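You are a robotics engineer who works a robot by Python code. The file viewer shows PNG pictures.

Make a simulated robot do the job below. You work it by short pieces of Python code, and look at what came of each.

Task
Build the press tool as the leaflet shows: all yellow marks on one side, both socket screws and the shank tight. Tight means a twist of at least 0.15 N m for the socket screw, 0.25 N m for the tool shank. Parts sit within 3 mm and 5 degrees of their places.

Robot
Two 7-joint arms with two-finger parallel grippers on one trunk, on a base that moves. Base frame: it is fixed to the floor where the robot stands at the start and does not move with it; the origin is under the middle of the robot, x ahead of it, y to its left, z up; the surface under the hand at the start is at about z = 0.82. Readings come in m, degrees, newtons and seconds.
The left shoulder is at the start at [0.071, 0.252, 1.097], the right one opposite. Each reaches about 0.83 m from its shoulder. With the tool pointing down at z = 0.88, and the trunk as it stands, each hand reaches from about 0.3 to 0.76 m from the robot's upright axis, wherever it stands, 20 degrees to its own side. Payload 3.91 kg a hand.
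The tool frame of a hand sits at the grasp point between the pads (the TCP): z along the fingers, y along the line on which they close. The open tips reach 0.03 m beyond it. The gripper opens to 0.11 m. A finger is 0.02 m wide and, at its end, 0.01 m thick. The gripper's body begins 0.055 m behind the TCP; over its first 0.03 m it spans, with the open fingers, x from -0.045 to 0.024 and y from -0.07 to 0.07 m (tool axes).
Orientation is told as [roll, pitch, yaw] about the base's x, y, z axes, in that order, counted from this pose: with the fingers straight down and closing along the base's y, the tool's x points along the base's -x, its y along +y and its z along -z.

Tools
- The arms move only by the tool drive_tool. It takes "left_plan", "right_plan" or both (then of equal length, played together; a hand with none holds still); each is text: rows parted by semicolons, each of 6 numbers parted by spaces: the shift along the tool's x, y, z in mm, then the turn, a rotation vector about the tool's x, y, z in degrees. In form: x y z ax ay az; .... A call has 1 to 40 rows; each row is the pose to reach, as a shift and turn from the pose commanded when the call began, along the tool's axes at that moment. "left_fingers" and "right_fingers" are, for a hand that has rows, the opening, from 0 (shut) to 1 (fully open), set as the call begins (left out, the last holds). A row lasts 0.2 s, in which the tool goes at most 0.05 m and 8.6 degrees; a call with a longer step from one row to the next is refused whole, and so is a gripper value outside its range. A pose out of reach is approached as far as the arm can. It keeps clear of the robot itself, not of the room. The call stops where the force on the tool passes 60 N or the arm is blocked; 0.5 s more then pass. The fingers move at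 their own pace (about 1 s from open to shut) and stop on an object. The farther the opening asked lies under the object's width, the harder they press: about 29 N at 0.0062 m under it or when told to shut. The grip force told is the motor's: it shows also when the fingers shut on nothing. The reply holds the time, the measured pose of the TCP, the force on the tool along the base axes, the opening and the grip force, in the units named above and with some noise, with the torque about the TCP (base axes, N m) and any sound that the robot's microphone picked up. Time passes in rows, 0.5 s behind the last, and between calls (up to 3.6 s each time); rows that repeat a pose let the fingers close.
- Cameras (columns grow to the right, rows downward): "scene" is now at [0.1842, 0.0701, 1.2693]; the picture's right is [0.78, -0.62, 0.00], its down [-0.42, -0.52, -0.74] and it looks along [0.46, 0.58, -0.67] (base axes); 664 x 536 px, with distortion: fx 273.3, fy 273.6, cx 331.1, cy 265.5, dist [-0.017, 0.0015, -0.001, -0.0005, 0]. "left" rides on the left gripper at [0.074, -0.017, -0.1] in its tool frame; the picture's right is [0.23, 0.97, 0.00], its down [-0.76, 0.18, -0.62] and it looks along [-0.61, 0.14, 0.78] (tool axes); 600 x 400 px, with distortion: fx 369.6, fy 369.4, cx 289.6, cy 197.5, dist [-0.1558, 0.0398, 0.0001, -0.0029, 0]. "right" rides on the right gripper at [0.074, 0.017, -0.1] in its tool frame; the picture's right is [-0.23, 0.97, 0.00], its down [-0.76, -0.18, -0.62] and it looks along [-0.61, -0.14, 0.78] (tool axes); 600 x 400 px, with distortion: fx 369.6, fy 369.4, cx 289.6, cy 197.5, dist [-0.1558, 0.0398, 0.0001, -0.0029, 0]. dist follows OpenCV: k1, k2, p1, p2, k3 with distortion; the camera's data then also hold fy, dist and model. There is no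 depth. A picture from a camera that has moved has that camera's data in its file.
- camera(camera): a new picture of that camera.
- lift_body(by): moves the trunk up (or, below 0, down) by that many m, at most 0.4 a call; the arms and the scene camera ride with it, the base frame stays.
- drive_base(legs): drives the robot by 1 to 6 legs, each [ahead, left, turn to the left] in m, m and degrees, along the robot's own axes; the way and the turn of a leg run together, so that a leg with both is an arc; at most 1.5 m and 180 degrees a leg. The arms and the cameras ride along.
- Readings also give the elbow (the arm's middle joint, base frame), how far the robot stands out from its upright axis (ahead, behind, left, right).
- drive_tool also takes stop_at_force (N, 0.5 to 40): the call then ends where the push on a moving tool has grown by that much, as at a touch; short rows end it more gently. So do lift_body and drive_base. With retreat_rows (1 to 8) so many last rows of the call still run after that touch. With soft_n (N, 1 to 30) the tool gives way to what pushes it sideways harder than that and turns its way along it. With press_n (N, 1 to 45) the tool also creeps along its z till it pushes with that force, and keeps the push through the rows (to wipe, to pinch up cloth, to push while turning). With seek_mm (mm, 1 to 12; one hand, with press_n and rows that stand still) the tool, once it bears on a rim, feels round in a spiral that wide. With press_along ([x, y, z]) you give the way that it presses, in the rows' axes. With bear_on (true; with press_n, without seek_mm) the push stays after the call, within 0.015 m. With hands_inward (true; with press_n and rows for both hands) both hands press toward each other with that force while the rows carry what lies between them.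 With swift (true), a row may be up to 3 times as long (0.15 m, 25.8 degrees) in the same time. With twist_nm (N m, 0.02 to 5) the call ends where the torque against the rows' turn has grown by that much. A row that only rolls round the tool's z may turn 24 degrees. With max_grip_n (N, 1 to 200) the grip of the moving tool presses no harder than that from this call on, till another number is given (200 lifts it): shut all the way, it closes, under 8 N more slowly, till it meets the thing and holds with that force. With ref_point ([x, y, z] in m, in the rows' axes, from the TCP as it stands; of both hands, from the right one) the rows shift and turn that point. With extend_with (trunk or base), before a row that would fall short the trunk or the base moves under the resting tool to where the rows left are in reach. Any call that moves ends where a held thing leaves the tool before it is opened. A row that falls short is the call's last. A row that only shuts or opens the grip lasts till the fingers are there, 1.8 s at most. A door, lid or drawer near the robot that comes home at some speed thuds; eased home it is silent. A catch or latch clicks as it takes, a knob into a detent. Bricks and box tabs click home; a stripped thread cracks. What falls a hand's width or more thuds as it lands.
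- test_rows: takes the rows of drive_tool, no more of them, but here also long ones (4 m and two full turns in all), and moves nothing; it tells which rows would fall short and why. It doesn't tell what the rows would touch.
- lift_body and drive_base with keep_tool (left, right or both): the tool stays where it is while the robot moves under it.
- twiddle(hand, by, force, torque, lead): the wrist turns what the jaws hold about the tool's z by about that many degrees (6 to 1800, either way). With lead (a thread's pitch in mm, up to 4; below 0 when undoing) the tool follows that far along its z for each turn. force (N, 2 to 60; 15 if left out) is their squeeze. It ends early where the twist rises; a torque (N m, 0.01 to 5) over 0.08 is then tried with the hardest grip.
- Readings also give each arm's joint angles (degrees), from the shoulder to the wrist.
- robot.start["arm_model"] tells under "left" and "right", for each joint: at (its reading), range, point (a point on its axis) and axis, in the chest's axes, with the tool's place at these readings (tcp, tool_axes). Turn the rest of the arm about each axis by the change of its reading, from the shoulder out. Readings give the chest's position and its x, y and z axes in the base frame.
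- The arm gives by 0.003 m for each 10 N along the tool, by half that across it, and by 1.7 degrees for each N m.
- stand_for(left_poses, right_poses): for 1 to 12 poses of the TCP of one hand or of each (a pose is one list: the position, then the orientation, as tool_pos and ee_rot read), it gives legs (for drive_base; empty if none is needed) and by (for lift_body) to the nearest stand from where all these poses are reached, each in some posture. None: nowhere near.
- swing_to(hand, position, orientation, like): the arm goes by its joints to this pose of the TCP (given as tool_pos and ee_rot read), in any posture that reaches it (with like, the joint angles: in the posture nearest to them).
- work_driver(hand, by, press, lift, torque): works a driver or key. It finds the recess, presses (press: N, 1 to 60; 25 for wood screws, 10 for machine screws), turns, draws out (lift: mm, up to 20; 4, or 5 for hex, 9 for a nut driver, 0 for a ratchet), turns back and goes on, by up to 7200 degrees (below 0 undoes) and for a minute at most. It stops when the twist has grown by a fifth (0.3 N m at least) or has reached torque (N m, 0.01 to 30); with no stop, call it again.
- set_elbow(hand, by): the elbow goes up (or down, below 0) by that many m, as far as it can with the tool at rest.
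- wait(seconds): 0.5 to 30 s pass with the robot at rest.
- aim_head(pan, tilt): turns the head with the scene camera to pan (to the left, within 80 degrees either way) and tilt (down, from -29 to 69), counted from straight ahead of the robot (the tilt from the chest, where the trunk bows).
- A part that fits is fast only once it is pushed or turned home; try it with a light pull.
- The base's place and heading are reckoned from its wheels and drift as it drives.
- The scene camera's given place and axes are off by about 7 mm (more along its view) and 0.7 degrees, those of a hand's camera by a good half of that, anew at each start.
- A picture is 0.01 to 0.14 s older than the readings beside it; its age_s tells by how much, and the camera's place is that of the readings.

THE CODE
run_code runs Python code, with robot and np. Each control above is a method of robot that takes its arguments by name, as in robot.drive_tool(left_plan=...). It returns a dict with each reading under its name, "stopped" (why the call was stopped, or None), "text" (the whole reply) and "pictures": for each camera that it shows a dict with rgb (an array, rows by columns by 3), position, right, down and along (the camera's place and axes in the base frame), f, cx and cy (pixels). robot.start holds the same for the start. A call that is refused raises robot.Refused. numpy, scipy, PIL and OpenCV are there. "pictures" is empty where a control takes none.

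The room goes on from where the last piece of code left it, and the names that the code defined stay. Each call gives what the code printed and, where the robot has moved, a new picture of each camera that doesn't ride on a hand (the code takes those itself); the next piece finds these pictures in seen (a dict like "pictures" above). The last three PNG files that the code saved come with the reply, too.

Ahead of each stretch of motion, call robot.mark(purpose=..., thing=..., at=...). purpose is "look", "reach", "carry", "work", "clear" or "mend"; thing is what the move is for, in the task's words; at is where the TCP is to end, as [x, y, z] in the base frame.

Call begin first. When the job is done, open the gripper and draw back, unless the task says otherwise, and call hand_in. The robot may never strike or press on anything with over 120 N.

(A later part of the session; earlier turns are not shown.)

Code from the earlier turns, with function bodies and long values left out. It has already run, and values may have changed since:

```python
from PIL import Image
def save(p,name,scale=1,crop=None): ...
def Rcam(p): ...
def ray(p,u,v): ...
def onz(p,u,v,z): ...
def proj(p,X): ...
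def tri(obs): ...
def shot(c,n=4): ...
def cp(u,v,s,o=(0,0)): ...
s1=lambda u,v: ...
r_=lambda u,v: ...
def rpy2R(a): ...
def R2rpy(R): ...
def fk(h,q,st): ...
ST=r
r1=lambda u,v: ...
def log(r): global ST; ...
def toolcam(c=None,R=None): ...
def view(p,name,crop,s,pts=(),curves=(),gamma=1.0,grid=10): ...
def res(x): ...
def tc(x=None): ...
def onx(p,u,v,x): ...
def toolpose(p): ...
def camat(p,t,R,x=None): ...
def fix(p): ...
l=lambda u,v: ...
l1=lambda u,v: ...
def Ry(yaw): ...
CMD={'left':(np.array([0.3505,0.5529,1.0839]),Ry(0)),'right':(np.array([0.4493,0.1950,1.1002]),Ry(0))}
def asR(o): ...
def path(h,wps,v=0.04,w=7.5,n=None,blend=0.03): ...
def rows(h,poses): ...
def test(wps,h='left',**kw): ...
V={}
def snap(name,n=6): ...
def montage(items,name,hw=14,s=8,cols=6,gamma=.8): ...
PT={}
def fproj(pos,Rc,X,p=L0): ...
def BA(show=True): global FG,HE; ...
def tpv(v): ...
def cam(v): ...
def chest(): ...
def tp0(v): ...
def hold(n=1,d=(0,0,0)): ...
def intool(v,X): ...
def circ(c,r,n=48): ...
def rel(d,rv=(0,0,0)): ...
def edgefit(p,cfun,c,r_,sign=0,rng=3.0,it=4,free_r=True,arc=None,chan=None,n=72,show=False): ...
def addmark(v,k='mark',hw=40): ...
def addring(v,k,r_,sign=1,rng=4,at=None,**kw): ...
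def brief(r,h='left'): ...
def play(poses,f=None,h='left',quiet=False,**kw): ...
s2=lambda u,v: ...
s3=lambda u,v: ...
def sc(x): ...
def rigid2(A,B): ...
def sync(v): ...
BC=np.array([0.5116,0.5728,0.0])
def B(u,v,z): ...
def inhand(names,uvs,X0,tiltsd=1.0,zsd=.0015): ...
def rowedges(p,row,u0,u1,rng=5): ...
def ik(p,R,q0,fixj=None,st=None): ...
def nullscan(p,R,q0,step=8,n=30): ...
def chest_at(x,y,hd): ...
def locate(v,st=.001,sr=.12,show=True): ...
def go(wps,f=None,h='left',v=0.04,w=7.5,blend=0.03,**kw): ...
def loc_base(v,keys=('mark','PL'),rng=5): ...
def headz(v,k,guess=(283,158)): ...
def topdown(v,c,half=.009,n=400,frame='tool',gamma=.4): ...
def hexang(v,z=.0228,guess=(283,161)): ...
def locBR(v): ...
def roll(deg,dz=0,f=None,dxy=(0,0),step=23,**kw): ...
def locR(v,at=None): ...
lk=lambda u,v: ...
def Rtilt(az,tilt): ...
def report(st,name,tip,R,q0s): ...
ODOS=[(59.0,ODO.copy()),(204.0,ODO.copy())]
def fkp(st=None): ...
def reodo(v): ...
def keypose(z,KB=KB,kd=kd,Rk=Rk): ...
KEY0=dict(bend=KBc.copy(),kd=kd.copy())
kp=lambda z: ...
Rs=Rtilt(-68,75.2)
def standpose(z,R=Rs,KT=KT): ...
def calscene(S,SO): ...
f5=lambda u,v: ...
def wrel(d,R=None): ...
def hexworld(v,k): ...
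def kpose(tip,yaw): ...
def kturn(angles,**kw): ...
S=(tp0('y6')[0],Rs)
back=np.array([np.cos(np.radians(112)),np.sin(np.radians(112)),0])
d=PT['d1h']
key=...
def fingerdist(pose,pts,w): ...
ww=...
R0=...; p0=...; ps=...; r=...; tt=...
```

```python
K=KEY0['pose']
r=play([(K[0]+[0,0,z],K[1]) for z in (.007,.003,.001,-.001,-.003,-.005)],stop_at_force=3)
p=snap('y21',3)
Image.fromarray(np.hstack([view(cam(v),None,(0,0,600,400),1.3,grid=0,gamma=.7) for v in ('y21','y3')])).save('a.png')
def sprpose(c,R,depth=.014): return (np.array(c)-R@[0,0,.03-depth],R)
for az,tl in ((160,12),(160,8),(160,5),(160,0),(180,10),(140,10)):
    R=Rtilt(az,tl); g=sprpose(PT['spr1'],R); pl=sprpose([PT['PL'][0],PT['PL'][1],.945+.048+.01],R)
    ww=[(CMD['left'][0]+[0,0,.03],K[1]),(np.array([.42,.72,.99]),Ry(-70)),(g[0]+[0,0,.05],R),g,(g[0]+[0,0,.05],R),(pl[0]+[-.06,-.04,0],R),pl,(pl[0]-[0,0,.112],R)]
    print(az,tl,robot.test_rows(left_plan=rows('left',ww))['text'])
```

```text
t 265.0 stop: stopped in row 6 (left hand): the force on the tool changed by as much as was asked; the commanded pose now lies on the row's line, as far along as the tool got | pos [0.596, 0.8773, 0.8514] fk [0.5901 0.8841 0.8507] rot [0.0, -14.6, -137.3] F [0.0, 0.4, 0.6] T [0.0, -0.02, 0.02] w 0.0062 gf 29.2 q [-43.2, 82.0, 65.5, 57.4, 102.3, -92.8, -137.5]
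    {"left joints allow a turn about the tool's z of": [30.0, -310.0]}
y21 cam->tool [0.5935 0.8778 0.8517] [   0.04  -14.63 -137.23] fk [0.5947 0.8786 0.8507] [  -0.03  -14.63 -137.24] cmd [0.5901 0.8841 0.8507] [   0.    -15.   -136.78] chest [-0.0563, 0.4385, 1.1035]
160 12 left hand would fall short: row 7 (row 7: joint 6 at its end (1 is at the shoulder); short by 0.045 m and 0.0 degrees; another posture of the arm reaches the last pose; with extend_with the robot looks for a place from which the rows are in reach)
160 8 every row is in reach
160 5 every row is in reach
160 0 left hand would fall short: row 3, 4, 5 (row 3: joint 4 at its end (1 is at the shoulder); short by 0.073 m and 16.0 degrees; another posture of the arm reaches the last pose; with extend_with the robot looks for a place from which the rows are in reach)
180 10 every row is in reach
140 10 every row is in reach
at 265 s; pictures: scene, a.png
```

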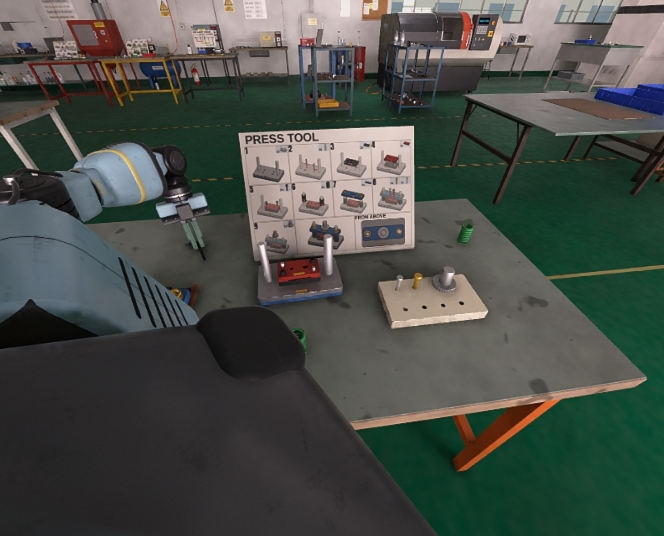

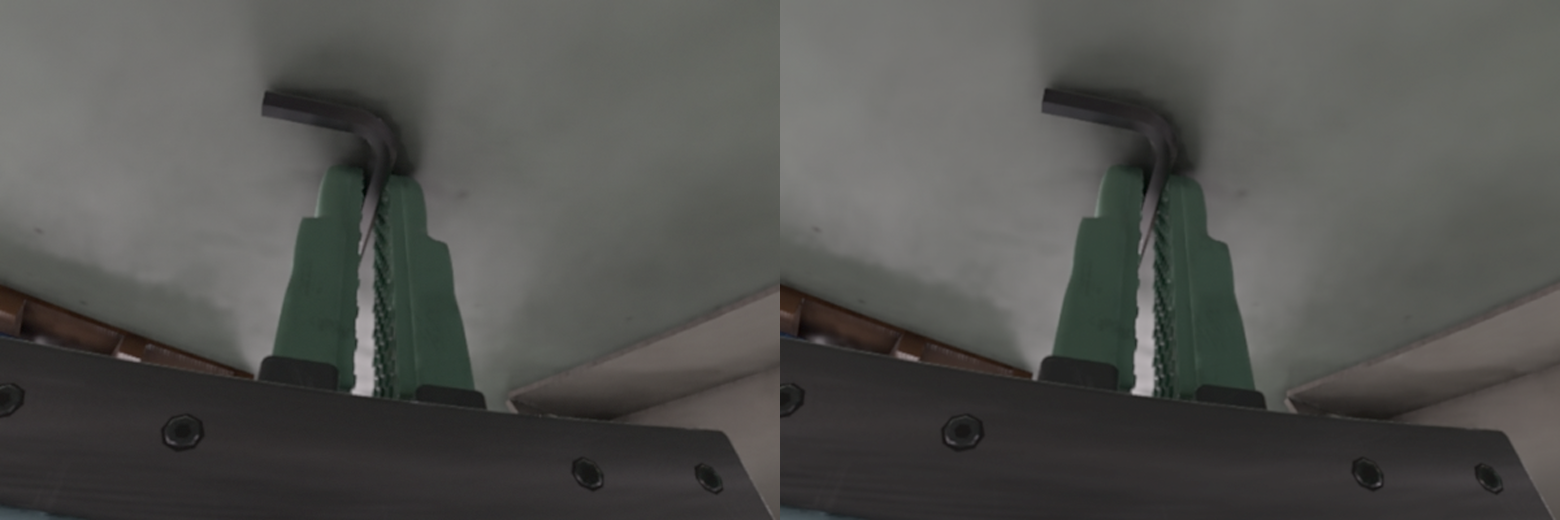

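```python
R7=Rtilt(160,7); g=sprpose(PT['spr1'],R7); hov=(g[0]+[0,0,.026],R7)
p0,R0=CMD['left']
ps=hold(1)+path('left',[(p0+[0,0,.06],R0),([.45,.76,1.0],Ry(-80)),([.365,.58,.985],Rtilt(150,6)),(hov[0]+[0,0,.02],R7),hov],blend=.04,v=.045,w=8)
Rp=Rtilt(112,7); pl=sprpose([PT['PL'][0],PT['PL'][1],.945+.048+.01],Rp)
tt=robot.test_rows(left_plan=rows('left',ps+[g,(g[0]+[0,0,.05],R7),(pl[0]+[-.06,-.04,0],Rp),pl,(pl[0]-[0,0,.112],Rp)]))['text']; print(len(ps),tt)
if 'every row is in reach' in tt:
    robot.mark(purpose='reach',thing='first green spring',at=list(g[0]))
    r=play(ps,f=0.42)
    p=snap('g0',5); v='g0'; p=cam(v)
    view(p,'a.png',(0,0,600,400),2.5,curves=[proj(p,circ(PT['spr1'],.015)),proj(p,circ(PT['spr1']-[0,0,.048],.015))],grid=20,gamma=.8)
```

```text
21 left hand would fall short: row 25 (row 25: joint 1, 6 at its end (1 is at the shoulder); short by 0.012 m and 0.0 degrees; another posture of the arm reaches the last pose; with extend_with the robot looks for a place from which the rows are in reach)
at 265 s; pictures: scene
```

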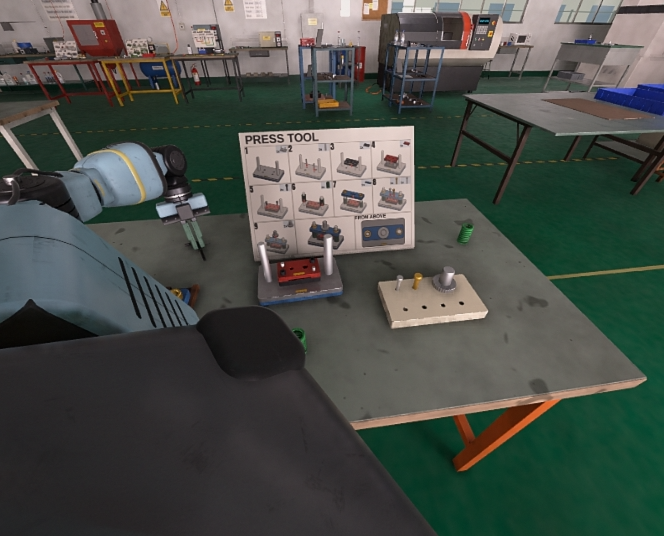

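```python
for tl in (5,7):
  R7=Rtilt(160,tl); g=sprpose(PT['spr1'],R7); hov=(g[0]+[0,0,.026],R7)
  ps=hold(1)+path('left',[(p0+[0,0,.06],R0),([.45,.76,1.0],Ry(-80)),([.375,.58,.975],Rtilt(150,6)),(hov[0]+[0,0,.02],R7),hov],blend=.04,v=.045,w=8)
  for az in (22,60,112,160,202,250,292):
    Rp=Rtilt(az,tl); o=[]
    for hz in (.01,.025,.04):
        pl=sprpose([PT['PL'][0],PT['PL'][1],.945+.048+hz],Rp)
        tt=robot.test_rows(left_plan=rows('left',ps+[g,(g[0]+[0,0,.05],R7),(pl[0]+[-.05,-.04,0],Rp),pl,(pl[0]-[0,0,.102+hz],Rp)]))['text']; o.append('ok' if 'every' in tt else tt[28:70])
    print(tl,az,o)
```

```text
5 22 ['ok', 'ok', 'ok']
5 60 ['ok', 'ok', 'ok']
5 112 ['ok', 'row 25 (row 25: joint 6 at its end (1 is a', 'ok']
5 160 ['ok', 'ok', 'ok']
5 202 ['ok', 'ok', 'ok']
5 250 ['row 24, 25, 26 (row 24: joint 7 at its end', 'row 24, 25, 26 (row 24: joint 7 at its end', 'row 24, 25, 26 (row 24: joint 7 at its end']
5 292 ['row 25, 26 (row 25: joint 7 at its end (1 ', 'row 25, 26 (row 25: joint 7 at its end (1 ', 'row 25, 26 (row 25: joint 7 at its end (1 ']
7 22 ['ok', 'ok', 'ok']
7 60 ['ok', 'row 25 (row 25: joint 6 at its end (1 is a', 'ok']
7 112 ['row 25 (row 25: joint 1, 6 at its end (1 i', 'ok', 'ok']
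7 160 ['ok', 'row 25 (row 25: joint 1, 6 at its end (1 i', 'ok']
7 202 ['ok', 'ok', 'ok']
7 250 ['row 24, 25, 26 (row 24: joint 7 at its end', 'row 24, 25, 26 (row 24: joint 7 at its end', 'row 24, 25, 26 (row 24: joint 7 at its end']
7 292 ['row 25, 26 (row 25: joint 7 at its end (1 ', 'row 25, 26 (row 25: joint 7 at its end (1 ', 'row 25, 26 (row 25: joint 7 at its end (1 ']
at 265 s; pictures: scene
```

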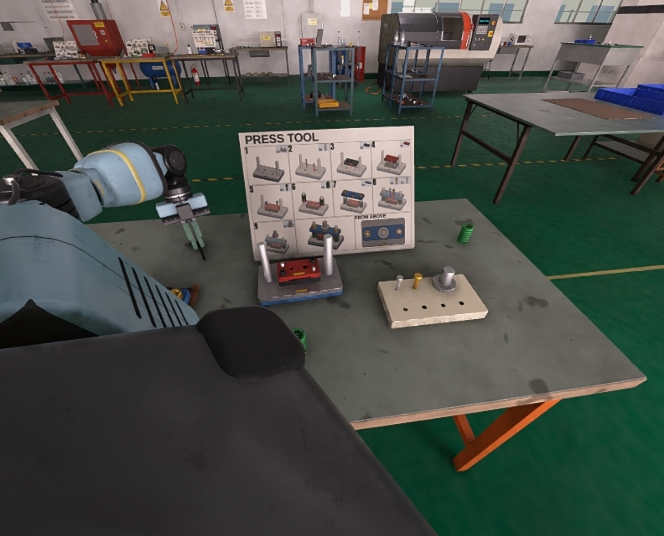

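```python
for tl in (-6,-8):
  R7=Rtilt(-15,tl); g=sprpose(PT['spr1'],R7); hov=(g[0]+[0,0,.026],R7)
  ps=hold(1)+path('left',[(p0+[0,0,.06],R0),([.45,.76,1.0],Rtilt(25,0)),([.375,.58,.975],Rtilt(-10,tl)),(hov[0]+[0,0,.02],R7),hov],blend=.04,v=.045,w=8)
  for az in (22,60,90,112):
    Rp=Rtilt(az,tl); o=[]
    for hz in (.008,.015,.025,.04):
        pl=sprpose([PT['PL'][0],PT['PL'][1],.945+.048+hz],Rp)
        tt=robot.test_rows(left_plan=rows('left',ps+[g,(g[0]+[0,0,.05],R7),(pl[0]+[-.05,-.04,0],Rp),pl,(pl[0]-[0,0,.102+hz],Rp)]))['text']; o.append('ok' if 'every' in tt else tt[28:70])
    print(tl,az,len(ps),o)
```

```text
-6 22 16 ['ok', 'ok', 'ok', 'ok']
-6 60 16 ['ok', 'ok', 'ok', 'ok']
-6 90 16 ['ok', 'ok', 'ok', 'ok']
-6 112 16 ['ok', 'ok', 'ok', 'ok']
-8 22 16 ['ok', 'ok', 'ok', 'ok']
-8 60 16 ['ok', 'ok', 'ok', 'ok']
-8 90 16 ['ok', 'ok', 'ok', 'ok']
-8 112 16 ['ok', 'ok', 'ok', 'ok']
at 265 s; pictures: scene
```

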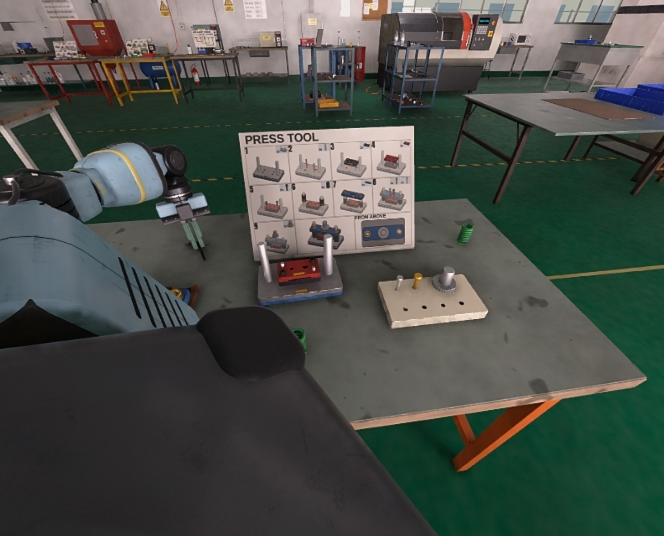

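```python
tl=-7; R7=Rtilt(-15,tl); g=sprpose(PT['spr1'],R7); hov=(g[0]+[0,0,.026],R7)
ps=hold(1)+path('left',[(p0+[0,0,.06],R0),([.45,.76,1.0],Rtilt(25,0)),([.37,.575,.975],Rtilt(-10,tl)),(hov[0]+[0,0,.02],R7),hov],blend=.04,v=.045,w=8)
robot.mark(purpose='reach',thing='first green spring',at=list(g[0]))
r=play(ps,f=0.42)
p=snap('g0',5); v='g0'; p=cam(v)
view(p,'a.png',(0,0,600,400),2.5,curves=[proj(p,circ(PT['spr1'],.015)),proj(p,circ(PT['spr1']-[0,0,.048],.015))],grid=20,gamma=.8)
```

```text
t 269.1 stop: None | pos [0.3442, 0.5196, 0.9077] fk [0.3427 0.5224 0.9076] rot [-0.5, -6.9, 164.5] F [0.5, 0.1, 0.1] T [-0.01, 0.0, 0.06] w 0.0459 gf 0.1 q [-49.0, 97.3, 79.5, 141.8, 97.8, -90.2, -96.0]
    {"left joints allow a turn about the tool's z of": [70.0, -260.0]}
g0 cam->tool [0.3428 0.52   0.9089] [ -0.49  -6.76 164.49] fk [0.343  0.5199 0.9076] [ -0.44  -6.91 164.64] cmd [0.3428 0.5243 0.9106] [  0.  -7. 165.] chest [-0.0574, 0.4379, 1.103]
Traceback (most recent call last):
  File "code108", line 6, in <module>
    view(p,'a.png',(0,0,600,400),2.5,curves=[proj(p,circ(PT['spr1'],.015)),proj(p,circ(PT['spr1']-[0,0,.048],.015))],grid=20,gamma=.8)
                                             ~~~~^^^^^^^^^^^^^^^^^^^^^^^^^
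  File "code2", line 11, in proj
    q,_=cv2.projectPoints(c,np.zeros(3),np.zeros(3),K(p),np.array(p['dist'],float)); return q[:,0]
                                                    ~^^^
TypeError: 'tuple' object is not callable
at 269 s; pictures: scene
```

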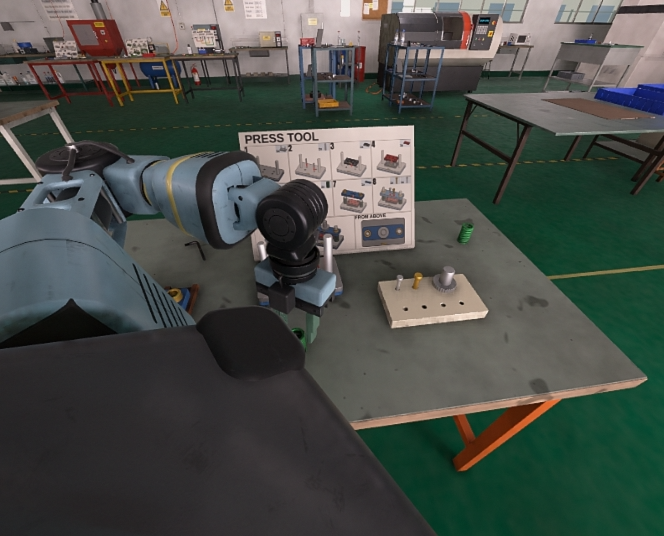

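```python
import linecache
src=''.join(linecache.getlines('code2')); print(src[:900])
ln=[l for l in src.split('\n') if l.startswith('def K(')]; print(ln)
exec(ln[0])
view(p,'a.png',(0,0,600,400),2.5,curves=[proj(p,circ(PT['spr1'],.015)),proj(p,circ(PT['spr1']-[0,0,.048],.015))],grid=20,gamma=.8)
```

```text
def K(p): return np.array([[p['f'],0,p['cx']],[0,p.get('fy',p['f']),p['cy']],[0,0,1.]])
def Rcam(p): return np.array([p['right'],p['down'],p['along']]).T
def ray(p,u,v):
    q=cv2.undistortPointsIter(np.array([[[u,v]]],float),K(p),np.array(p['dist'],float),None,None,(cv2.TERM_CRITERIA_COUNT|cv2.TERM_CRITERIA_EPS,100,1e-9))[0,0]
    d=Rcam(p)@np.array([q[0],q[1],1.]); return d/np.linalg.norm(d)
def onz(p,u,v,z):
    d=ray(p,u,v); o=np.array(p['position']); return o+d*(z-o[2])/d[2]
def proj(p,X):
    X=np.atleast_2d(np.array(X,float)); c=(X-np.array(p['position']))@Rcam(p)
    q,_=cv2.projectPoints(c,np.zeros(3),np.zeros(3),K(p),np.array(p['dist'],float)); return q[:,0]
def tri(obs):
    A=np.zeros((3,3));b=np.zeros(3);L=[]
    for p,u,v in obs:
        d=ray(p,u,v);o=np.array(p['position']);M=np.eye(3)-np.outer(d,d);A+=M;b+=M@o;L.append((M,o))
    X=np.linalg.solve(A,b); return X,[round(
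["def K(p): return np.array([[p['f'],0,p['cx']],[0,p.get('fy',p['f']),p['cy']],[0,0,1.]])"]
at 269 s; pictures: a.png
```

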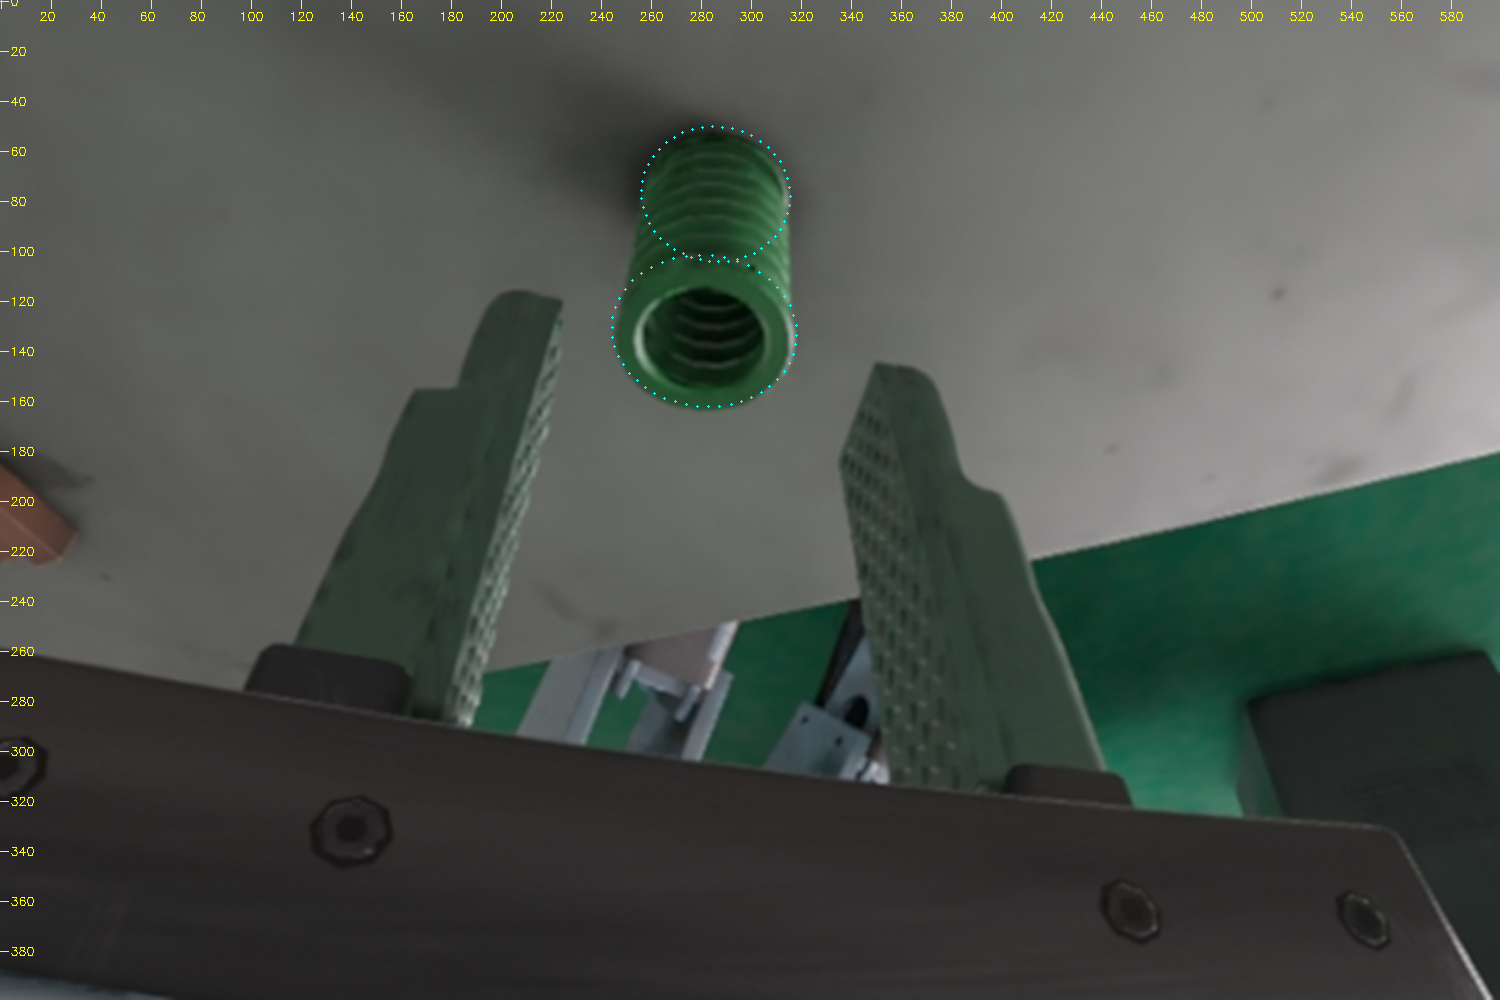

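```python
v='g0'; p=cam(v)
c1,r1,e1=edgefit(V[v],p,onz(p,281,134,.8687),.0145,rng=2,arc=(-10,190)); print(c1,r1,e1)
c2,r2,e2=edgefit(V[v],p,c1,.0103,rng=2,sign=1); print(c2,r2,e2)
CMD['left']=tpv(v)
c=(c1+c2)/2; g=sprpose(c,R7); print(g[0]-CMD['left'][0])
if np.linalg.norm(c-PT['spr1'])<.003:
    r=go([(g[0]+[0,0,.012],R7),g],v=.015,blend=.005)
    r=play(hold(1),f=0)
    p=snap('g1',5); v='g1'; p=cam(v)
    view(p,'a.png',(160,40,420,260),5,curves=[proj(p,circ(c,.0145)),proj(p,circ(c,.0103)),proj(p,circ(c-[0,0,.048],.0145))],grid=20,gamma=.8)
```

```text
[0.3393 0.5252 0.8687] 0.01422210657924905 0.09204479169487288
[0.3397 0.525  0.8687] 0.010062007392858379 0.10362083609276998
[-0.0013  0.0022 -0.0231]
t 270.0 stop: None | pos [0.3421, 0.5224, 0.885] fk [0.3418 0.523  0.8855] rot [0.0, -7.0, 164.3] F [-0.5, -0.2, 0.1] T [0.02, 0.01, 0.03] w 0.0459 gf 0.0 q [-46.2, 96.7, 70.9, 142.1, 93.6, -86.1, -97.0]
    {"left joints allow a turn about the tool's z of": [70.0, -270.0]}
t 270.8 stop: None | pos [0.342, 0.5225, 0.8851] fk [0.3419 0.5234 0.8855] rot [0.0, -7.0, 164.3] F [-0.3, -0.3, 0.6] T [0.0, -0.01, 0.0] w 0.0279 gf 29.5 q [-46.3, 96.7, 71.0, 142.1, 93.6, -86.2, -97.0]
    {'left_mean force': [0.02, -0.03, -0.36], 'right_mean force': [0.02, -0.1, 0.01], "left joints allow a turn about the tool's z of": [70.0, -270.0]}
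g1 cam->tool [0.3423 0.5229 0.8853] [  0.02  -6.89 164.32] fk [0.3422 0.5209 0.8855] [ -0.01  -7.05 164.37] cmd [0.3414 0.5246 0.8846] [  0.  -7. 165.] chest [-0.0567, 0.4359, 1.1046]
at 271 s; pictures: scene, a.png
```

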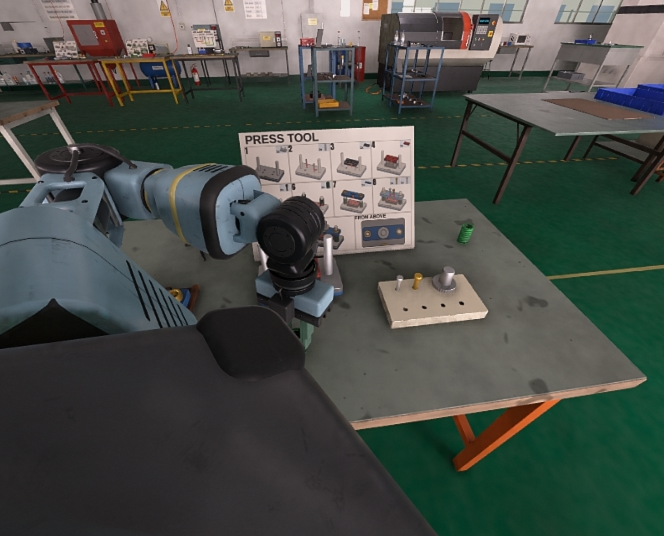

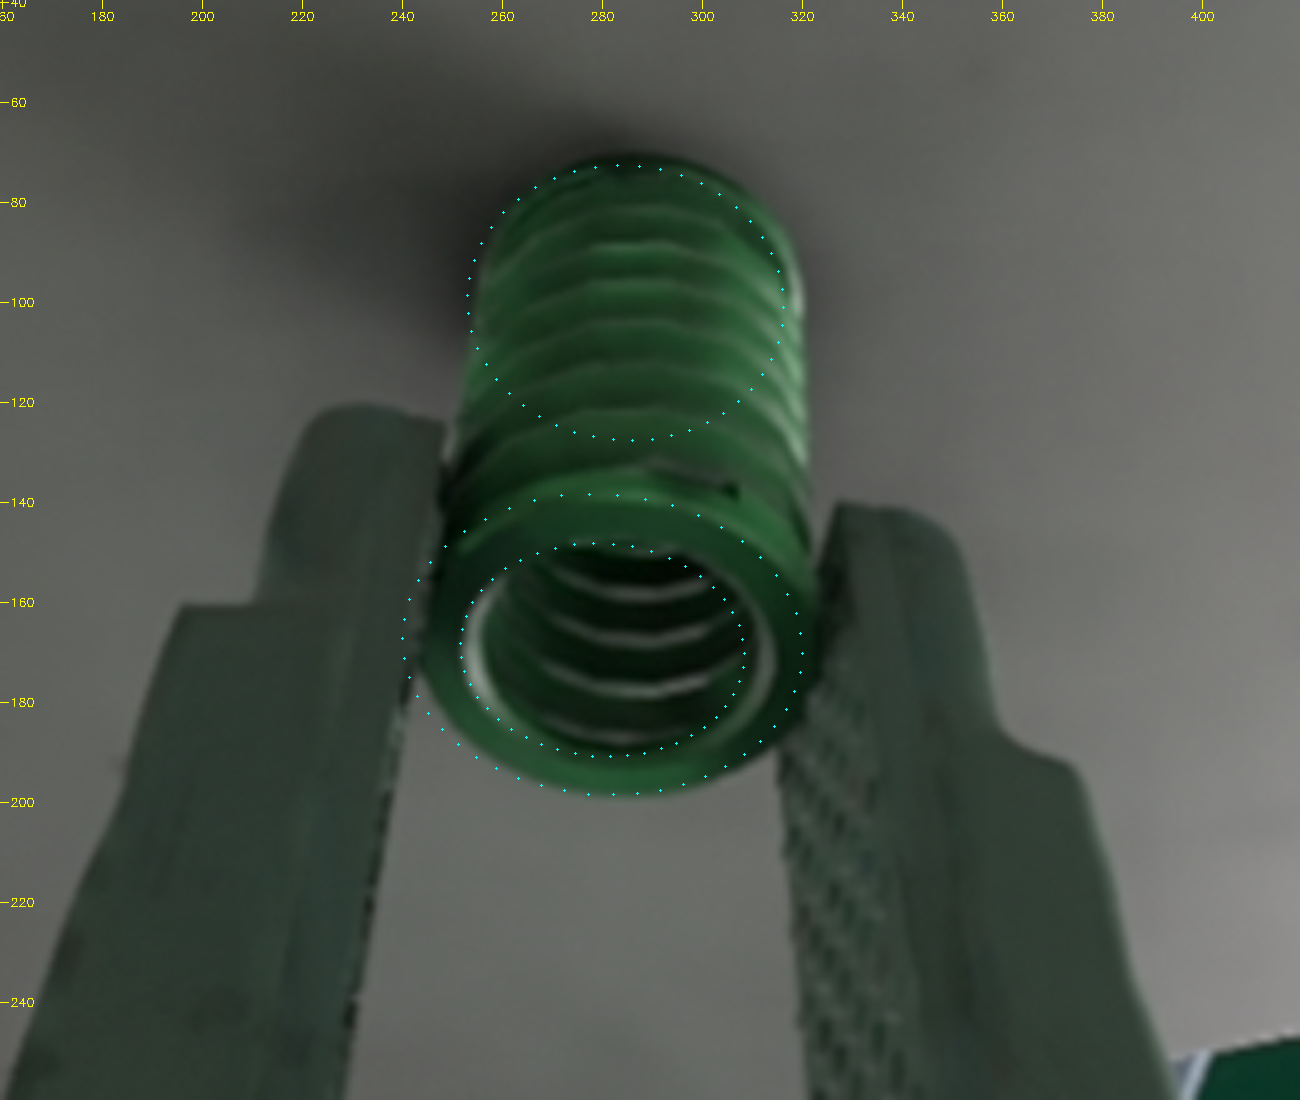

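```python
v='g1'; p=cam(v)
c1,r1,e1=edgefit(V[v],p,onz(p,*cp(617,643,5,(160,40)),.8687),.0142,rng=2,arc=(40,150),free_r=False); print(c1,r1,e1)
c2,r2,e2=edgefit(V[v],p,onz(p,*cp(619,643,5,(160,40)),.8687),.0101,rng=2,sign=1); print(c2,r2,e2)
c3,r3,e3=edgefit(V[v],p,onz(p,*cp(638,290,5,(160,40)),.8215),.0144,rng=2,arc=(200,360),free_r=False); print(c3,r3,e3)
SB=intool(v,[*((c1+c2+c3)/3)[:2],.8207]); print(SB)
def sbpose(c,R): return (np.array(c)-R@SB,R)
Rp=Rtilt(100,tl); pl=sbpose([PT['PL'][0],PT['PL'][1],.955],Rp)
p0,R0=CMD['left']
robot.mark(purpose='carry',thing='first green spring',at=list(sbpose([PT['PL'][0],PT['PL'][1],.843],Rp)[0]))
r=go([(p0+[0,0,.05],R0),(pl[0]+[-.06,-.045,.008],Rtilt(70,tl)),pl],blend=.03)
p=snap('g2',5); v='g2'; p=cam(v); t,R=tpv(v)
ks=['PL','PR','hFL','hBR','DL2','DR2','rSm','rBig','mark','rmark','d1h']
view(p,'a.png',(0,0,600,400),2.5,pts=[proj(p,PT[k])[0] for k in ks],curves=[proj(p,circ(t+R@SB,.0144))],grid=20,gamma=.8)
```

```text
[0.3389 0.5239 0.8687] 0.0142 0.0508424158336753
[0.3396 0.5238 0.8687] 0.010155289754391303 0.10135016222127582
[0.3412 0.5236 0.8215] 0.0144 0.10420843541353225
[0.006  0.0001 0.0646]
t 275.1 stop: None | pos [0.4882, 0.6341, 1.0198] fk [0.4861 0.6386 1.0199] rot [-0.1, -7.1, -80.8] F [-0.3, 0.0, -0.5] T [0.0, 0.02, -0.01] w 0.0279 gf 28.7 q [-26.8, 80.3, 81.8, 117.6, 99.7, -107.7, -19.4]
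    {"left joints allow a turn about the tool's z of": [150.0, -190.0]}
g2 cam->tool [0.4881 0.6339 1.0206] [ -0.12  -7.1  -80.73] fk [0.4878 0.6344 1.0199] [ -0.17  -7.04 -80.65] cmd [0.4857 0.6379 1.0198] [  0.  -7. -80.] chest [-0.0571, 0.4378, 1.1072]
at 275 s; pictures: scene, a.png
```

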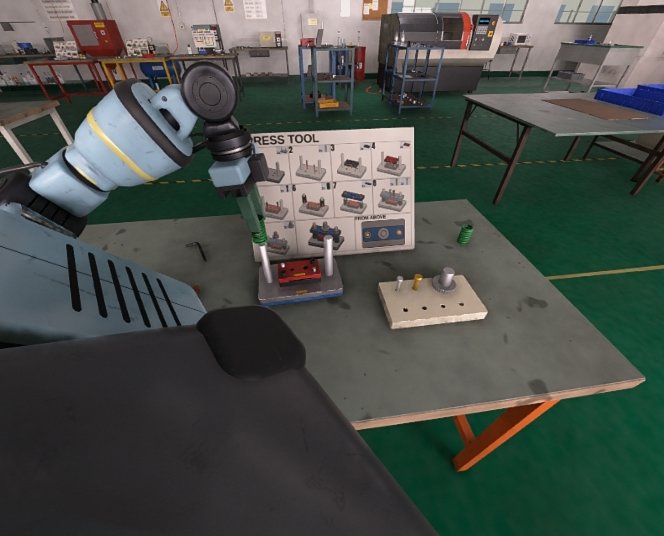

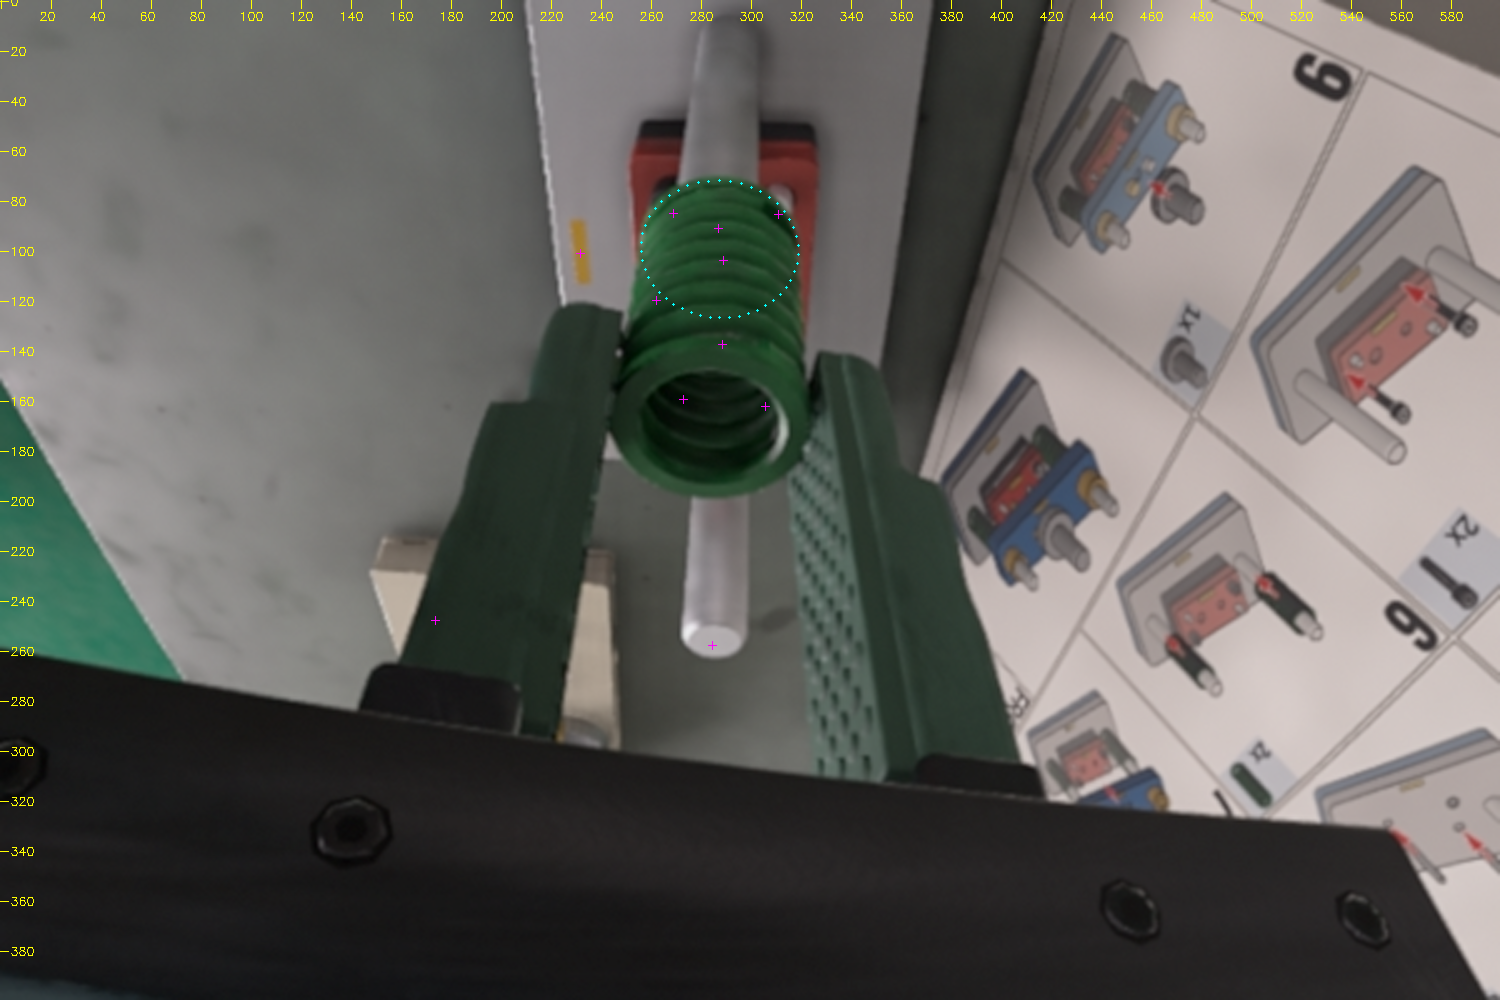

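```python
v='g2'
addring(v,'PR',.0079,sign=0,at=cp(714,640,2.5),rng=2,free_r=False); addmark(v,'mark',18)
locate(v); t,R=tpv(v); print(t+R@SB,PT['PL'])
if np.linalg.norm((t+R@SB-PT['PL'])[:2])<.003:
    CMD['left']=tpv(v); P=PT['PL']
    ps=[sbpose([P[0],P[1],z],Rp) for z in list(np.arange(.950,.845,-.005))+[.8435,.842,.8405,.839]]
    print(robot.test_rows(left_plan=rows('left',ps))['text'])
    r=play(ps,stop_at_force=5)
    t,R=fkp(); print(t+R@SB)
    p=snap('g3',5); v='g3'; p=cam(v); t,R=tpv(v)
    view(p,'a.png',(0,0,600,400),2.5,pts=[proj(p,PT[k])[0] for k in ks],curves=[proj(p,circ(t+R@SB,.0144))],grid=20,gamma=.8)
```

```text
g2 PR [285.43 256.35] r 7.9 e 0.1
g2 mark [231.71 100.01]
locate g2 [-0.16 -0.85  0.36] [-0.02 -0.06 -0.05] {'PR': [-0.3, 0.2], 'mark': [0.3, -0.0]}
[0.4863 0.6358 0.9554] [0.4861 0.636  0.9451]
every row is in reach
t 280.8 stop: stopped in row 25 (left hand): the force on the tool changed by as much as was asked; the commanded pose now lies on the row's line, as far along as the tool got | pos [0.4888, 0.6337, 0.9076] fk [0.4877 0.6378 0.9064] rot [-0.1, -7.1, -80.8] F [0.5, 0.5, 0.4] T [0.03, -0.02, 0.01] w 0.0279 gf 29.6 q [-37.3, 75.4, 72.1, 121.2, 90.1, -89.8, -22.9]
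    {"left joints allow a turn about the tool's z of": [150.0, -190.0]}
[0.4881 0.6359 0.8416]
g3 cam->tool [0.4888 0.6341 0.9085] [ -0.13  -7.02 -80.83] fk [0.4893 0.6336 0.9064] [ -0.07  -7.02 -80.85] cmd [0.4877 0.6378 0.9064] [  0.    -7.   -80.17] chest [-0.0559, 0.4368, 1.1031]
at 281 s; pictures: scene, a.png
```

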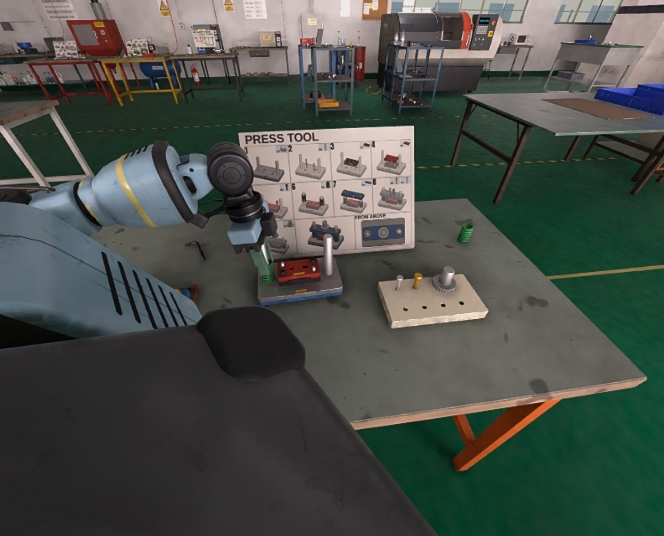

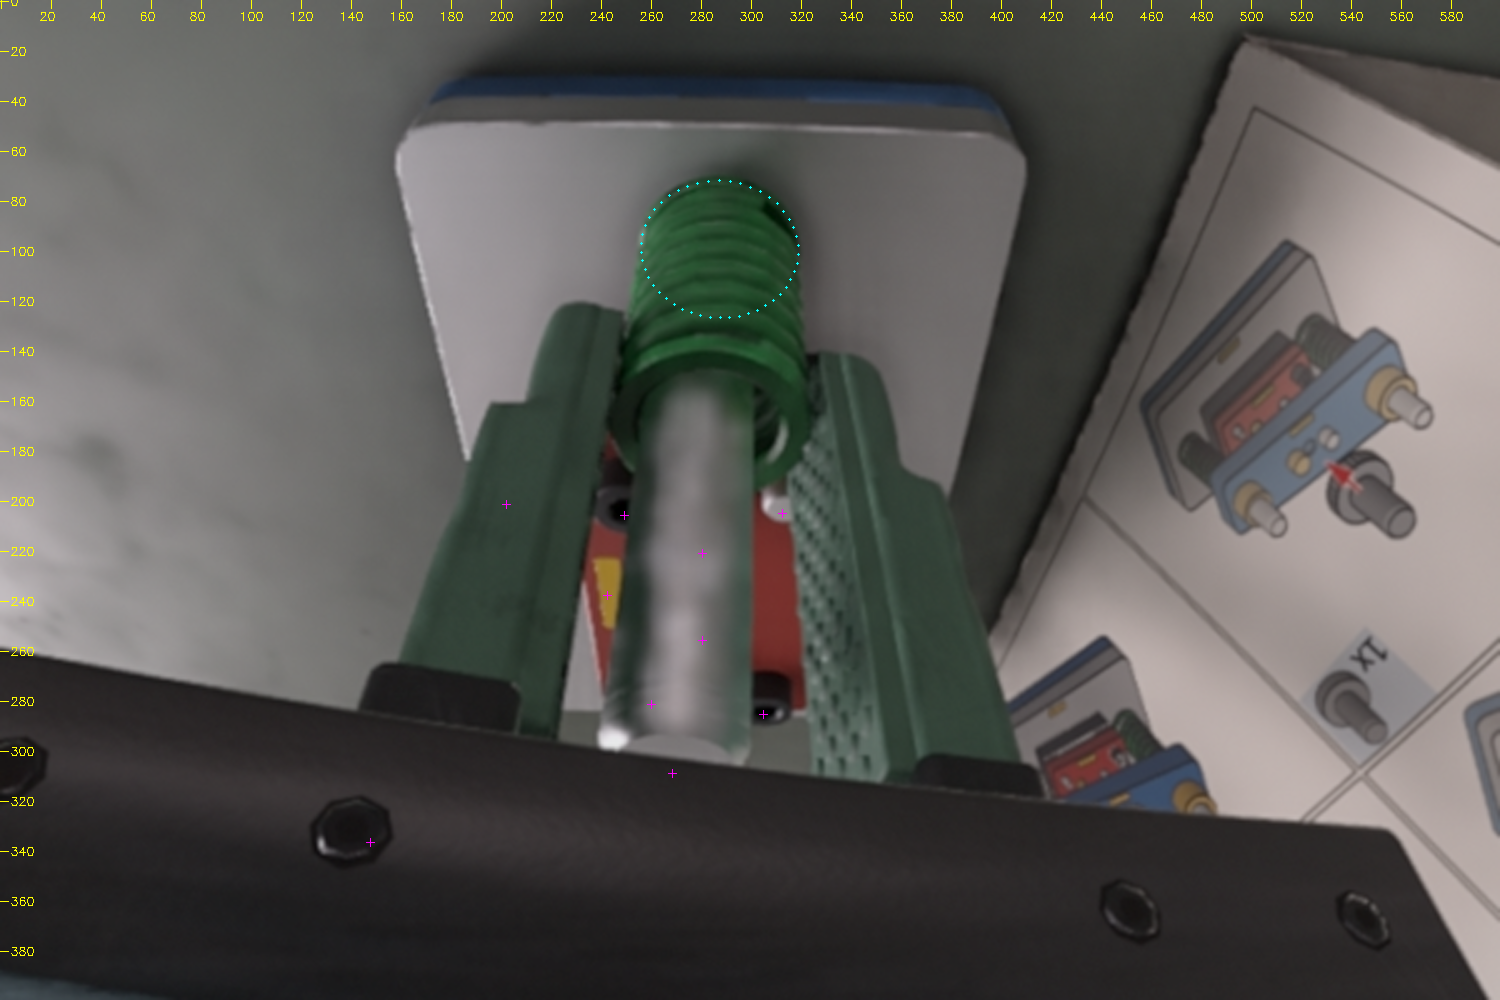

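```python
PT['spr2']=np.array([.760,.174,.8687])
def shifted(ww,d): return [(np.array(p,float)-d,asR(R)) for p,R in ww]
p0,R0=CMD['left']; up=(np.array([p0[0],p0[1],1.0]),R0)
PRt=PT['PR']
for db in (.22,.25,.28):
  d=np.array([.309,-.951,0])*db
  for y2,yp in ((-80,-68),(-110,-110),(-158,-158)):
    ww=[([.76,.174,.92],y2),([.76,.174,.885],y2),([.76,.174,.95],y2),([.6,.33,1.02],yp),([PRt[0],PRt[1],1.022],yp),([PRt[0],PRt[1],.907],yp),([PRt[0],PRt[1],.995],yp),([.42,.7,1.0],-71),([.3663,.868,.92],-71),([.3663,.868,.862],-71),([.3663,.868,.93],-71),([.44,.68,1.0],-68),([BC[0],BC[1],.99],-68),([BC[0],BC[1],.92],-68),([BC[0],BC[1],.99],-68),([.511,.352,.95],-68),([.511,.352,.9],-68),([.545,.252,.875],-68),([BC[0],BC[1],1.0],-68)]
    print(db,y2,robot.test_rows(left_plan=rows('left',[up]+shifted(ww,d)))['text'][:200])
```

```text
0.22 -80 every row is in reach
0.22 -110 every row is in reach
0.22 -158 every row is in reach
0.25 -80 every row is in reach
0.25 -110 every row is in reach
0.25 -158 every row is in reach
0.28 -80 every row is in reach
0.28 -110 every row is in reach
0.28 -158 every row is in reach
at 281 s; pictures: scene
```

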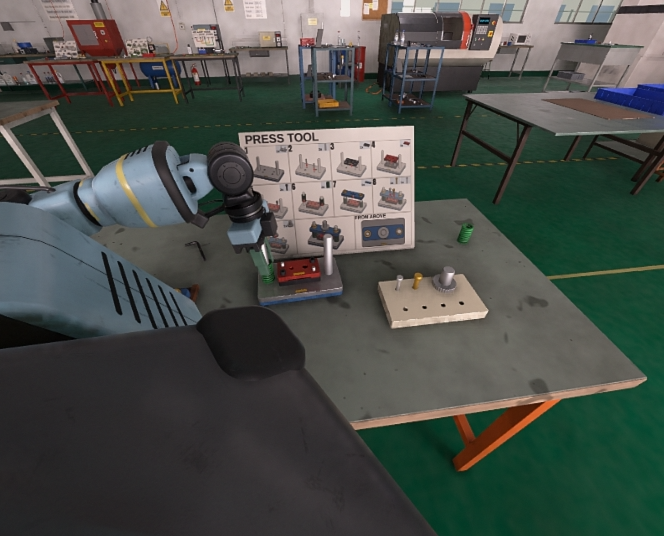

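```python
robot.mark(purpose='clear',thing='first green spring',at=[p0[0],p0[1],1.0])
ps=hold(1)+path('left',[(p0+[-.001,0,.05],R0),(np.array([p0[0],p0[1],1.005]),Ry(-85))],v=.03)
r=play(ps,f=0.40)
p=snap('g4',4)
view(cam('g4'),'a.png',(0,0,600,400),2,grid=20,gamma=.8)
if not r['stopped'] and fkp()[0][2]>.995:
    d=np.array([.309,-.951])*.25; hd=np.radians(ST['robot x, y, heading'][2])
    leg=[float(d@[np.cos(hd),np.sin(hd)]),float(d@[-np.sin(hd),np.cos(hd)]),0]
    robot.mark(purpose='reach',thing='second green spring',at=[.76,.174,.885])
    T0=ST['clock']
    r=log(robot.drive_base(legs=[leg])); brief(r); print(r['robot x, y, heading'])
    ODOS.append((T0+1,ODOS[-1][1].copy()))
    CMD['left']=fkp()
    p=snap('g5',5); v='g5'; p=cam(v)
    ks=['PL','PR','hFL','hBR','DL2','DR2','mark','d1h','d2h','gold','silver','shank','spr2','dotB']
    view(p,'b.png',(0,0,600,400),2.5,pts=[proj(p,PT[k])[0] for k in ks],grid=20,gamma=.8)
```

```text
t 282.8 stop: None | pos [0.4882, 0.6347, 1.0059] fk [0.4874 0.6391 1.0047] rot [0.1, -0.2, -85.6] F [0.6, -0.1, -1.4] T [-0.01, 0.0, 0.02] w 0.0438 gf 0.1 q [-29.7, 82.9, 81.5, 117.9, 97.1, -110.4, -22.7]
    {"left joints allow a turn about the tool's z of": [150.0, -190.0]}
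g4 cam->tool [0.4885 0.6352 1.0057] [  0.02  -0.15 -85.62] fk [0.489  0.6349 1.0047] [  0.06  -0.15 -85.54] cmd [0.4877 0.6378 1.005 ] [  0.   0. -85.] chest [-0.0559, 0.4369, 1.1031]
t 285.2 stop: None | pos [0.5633, 0.397, 1.0062] fk [0.5647 0.4015 1.0051] rot [0.0, -0.2, -85.7] F [0.2, 0.6, 0.0] T [0.0, 0.01, 0.01] w 0.0438 gf 0.2 q [-29.7, 82.9, 81.4, 118.0, 97.1, -110.3, -22.7]
[-0.0228, 0.2334, -40.6]
g5 cam->tool [0.5637 0.3956 1.0052] [  0.1   -0.16 -85.74] fk [0.5635 0.3964 1.0051] [  0.05  -0.18 -85.84] cmd [0.5647 0.4015 1.0051] [  0.05  -0.18 -85.16] chest [0.0182, 0.2009, 1.1041]
at 285 s; pictures: scene, a.png, b.png
```

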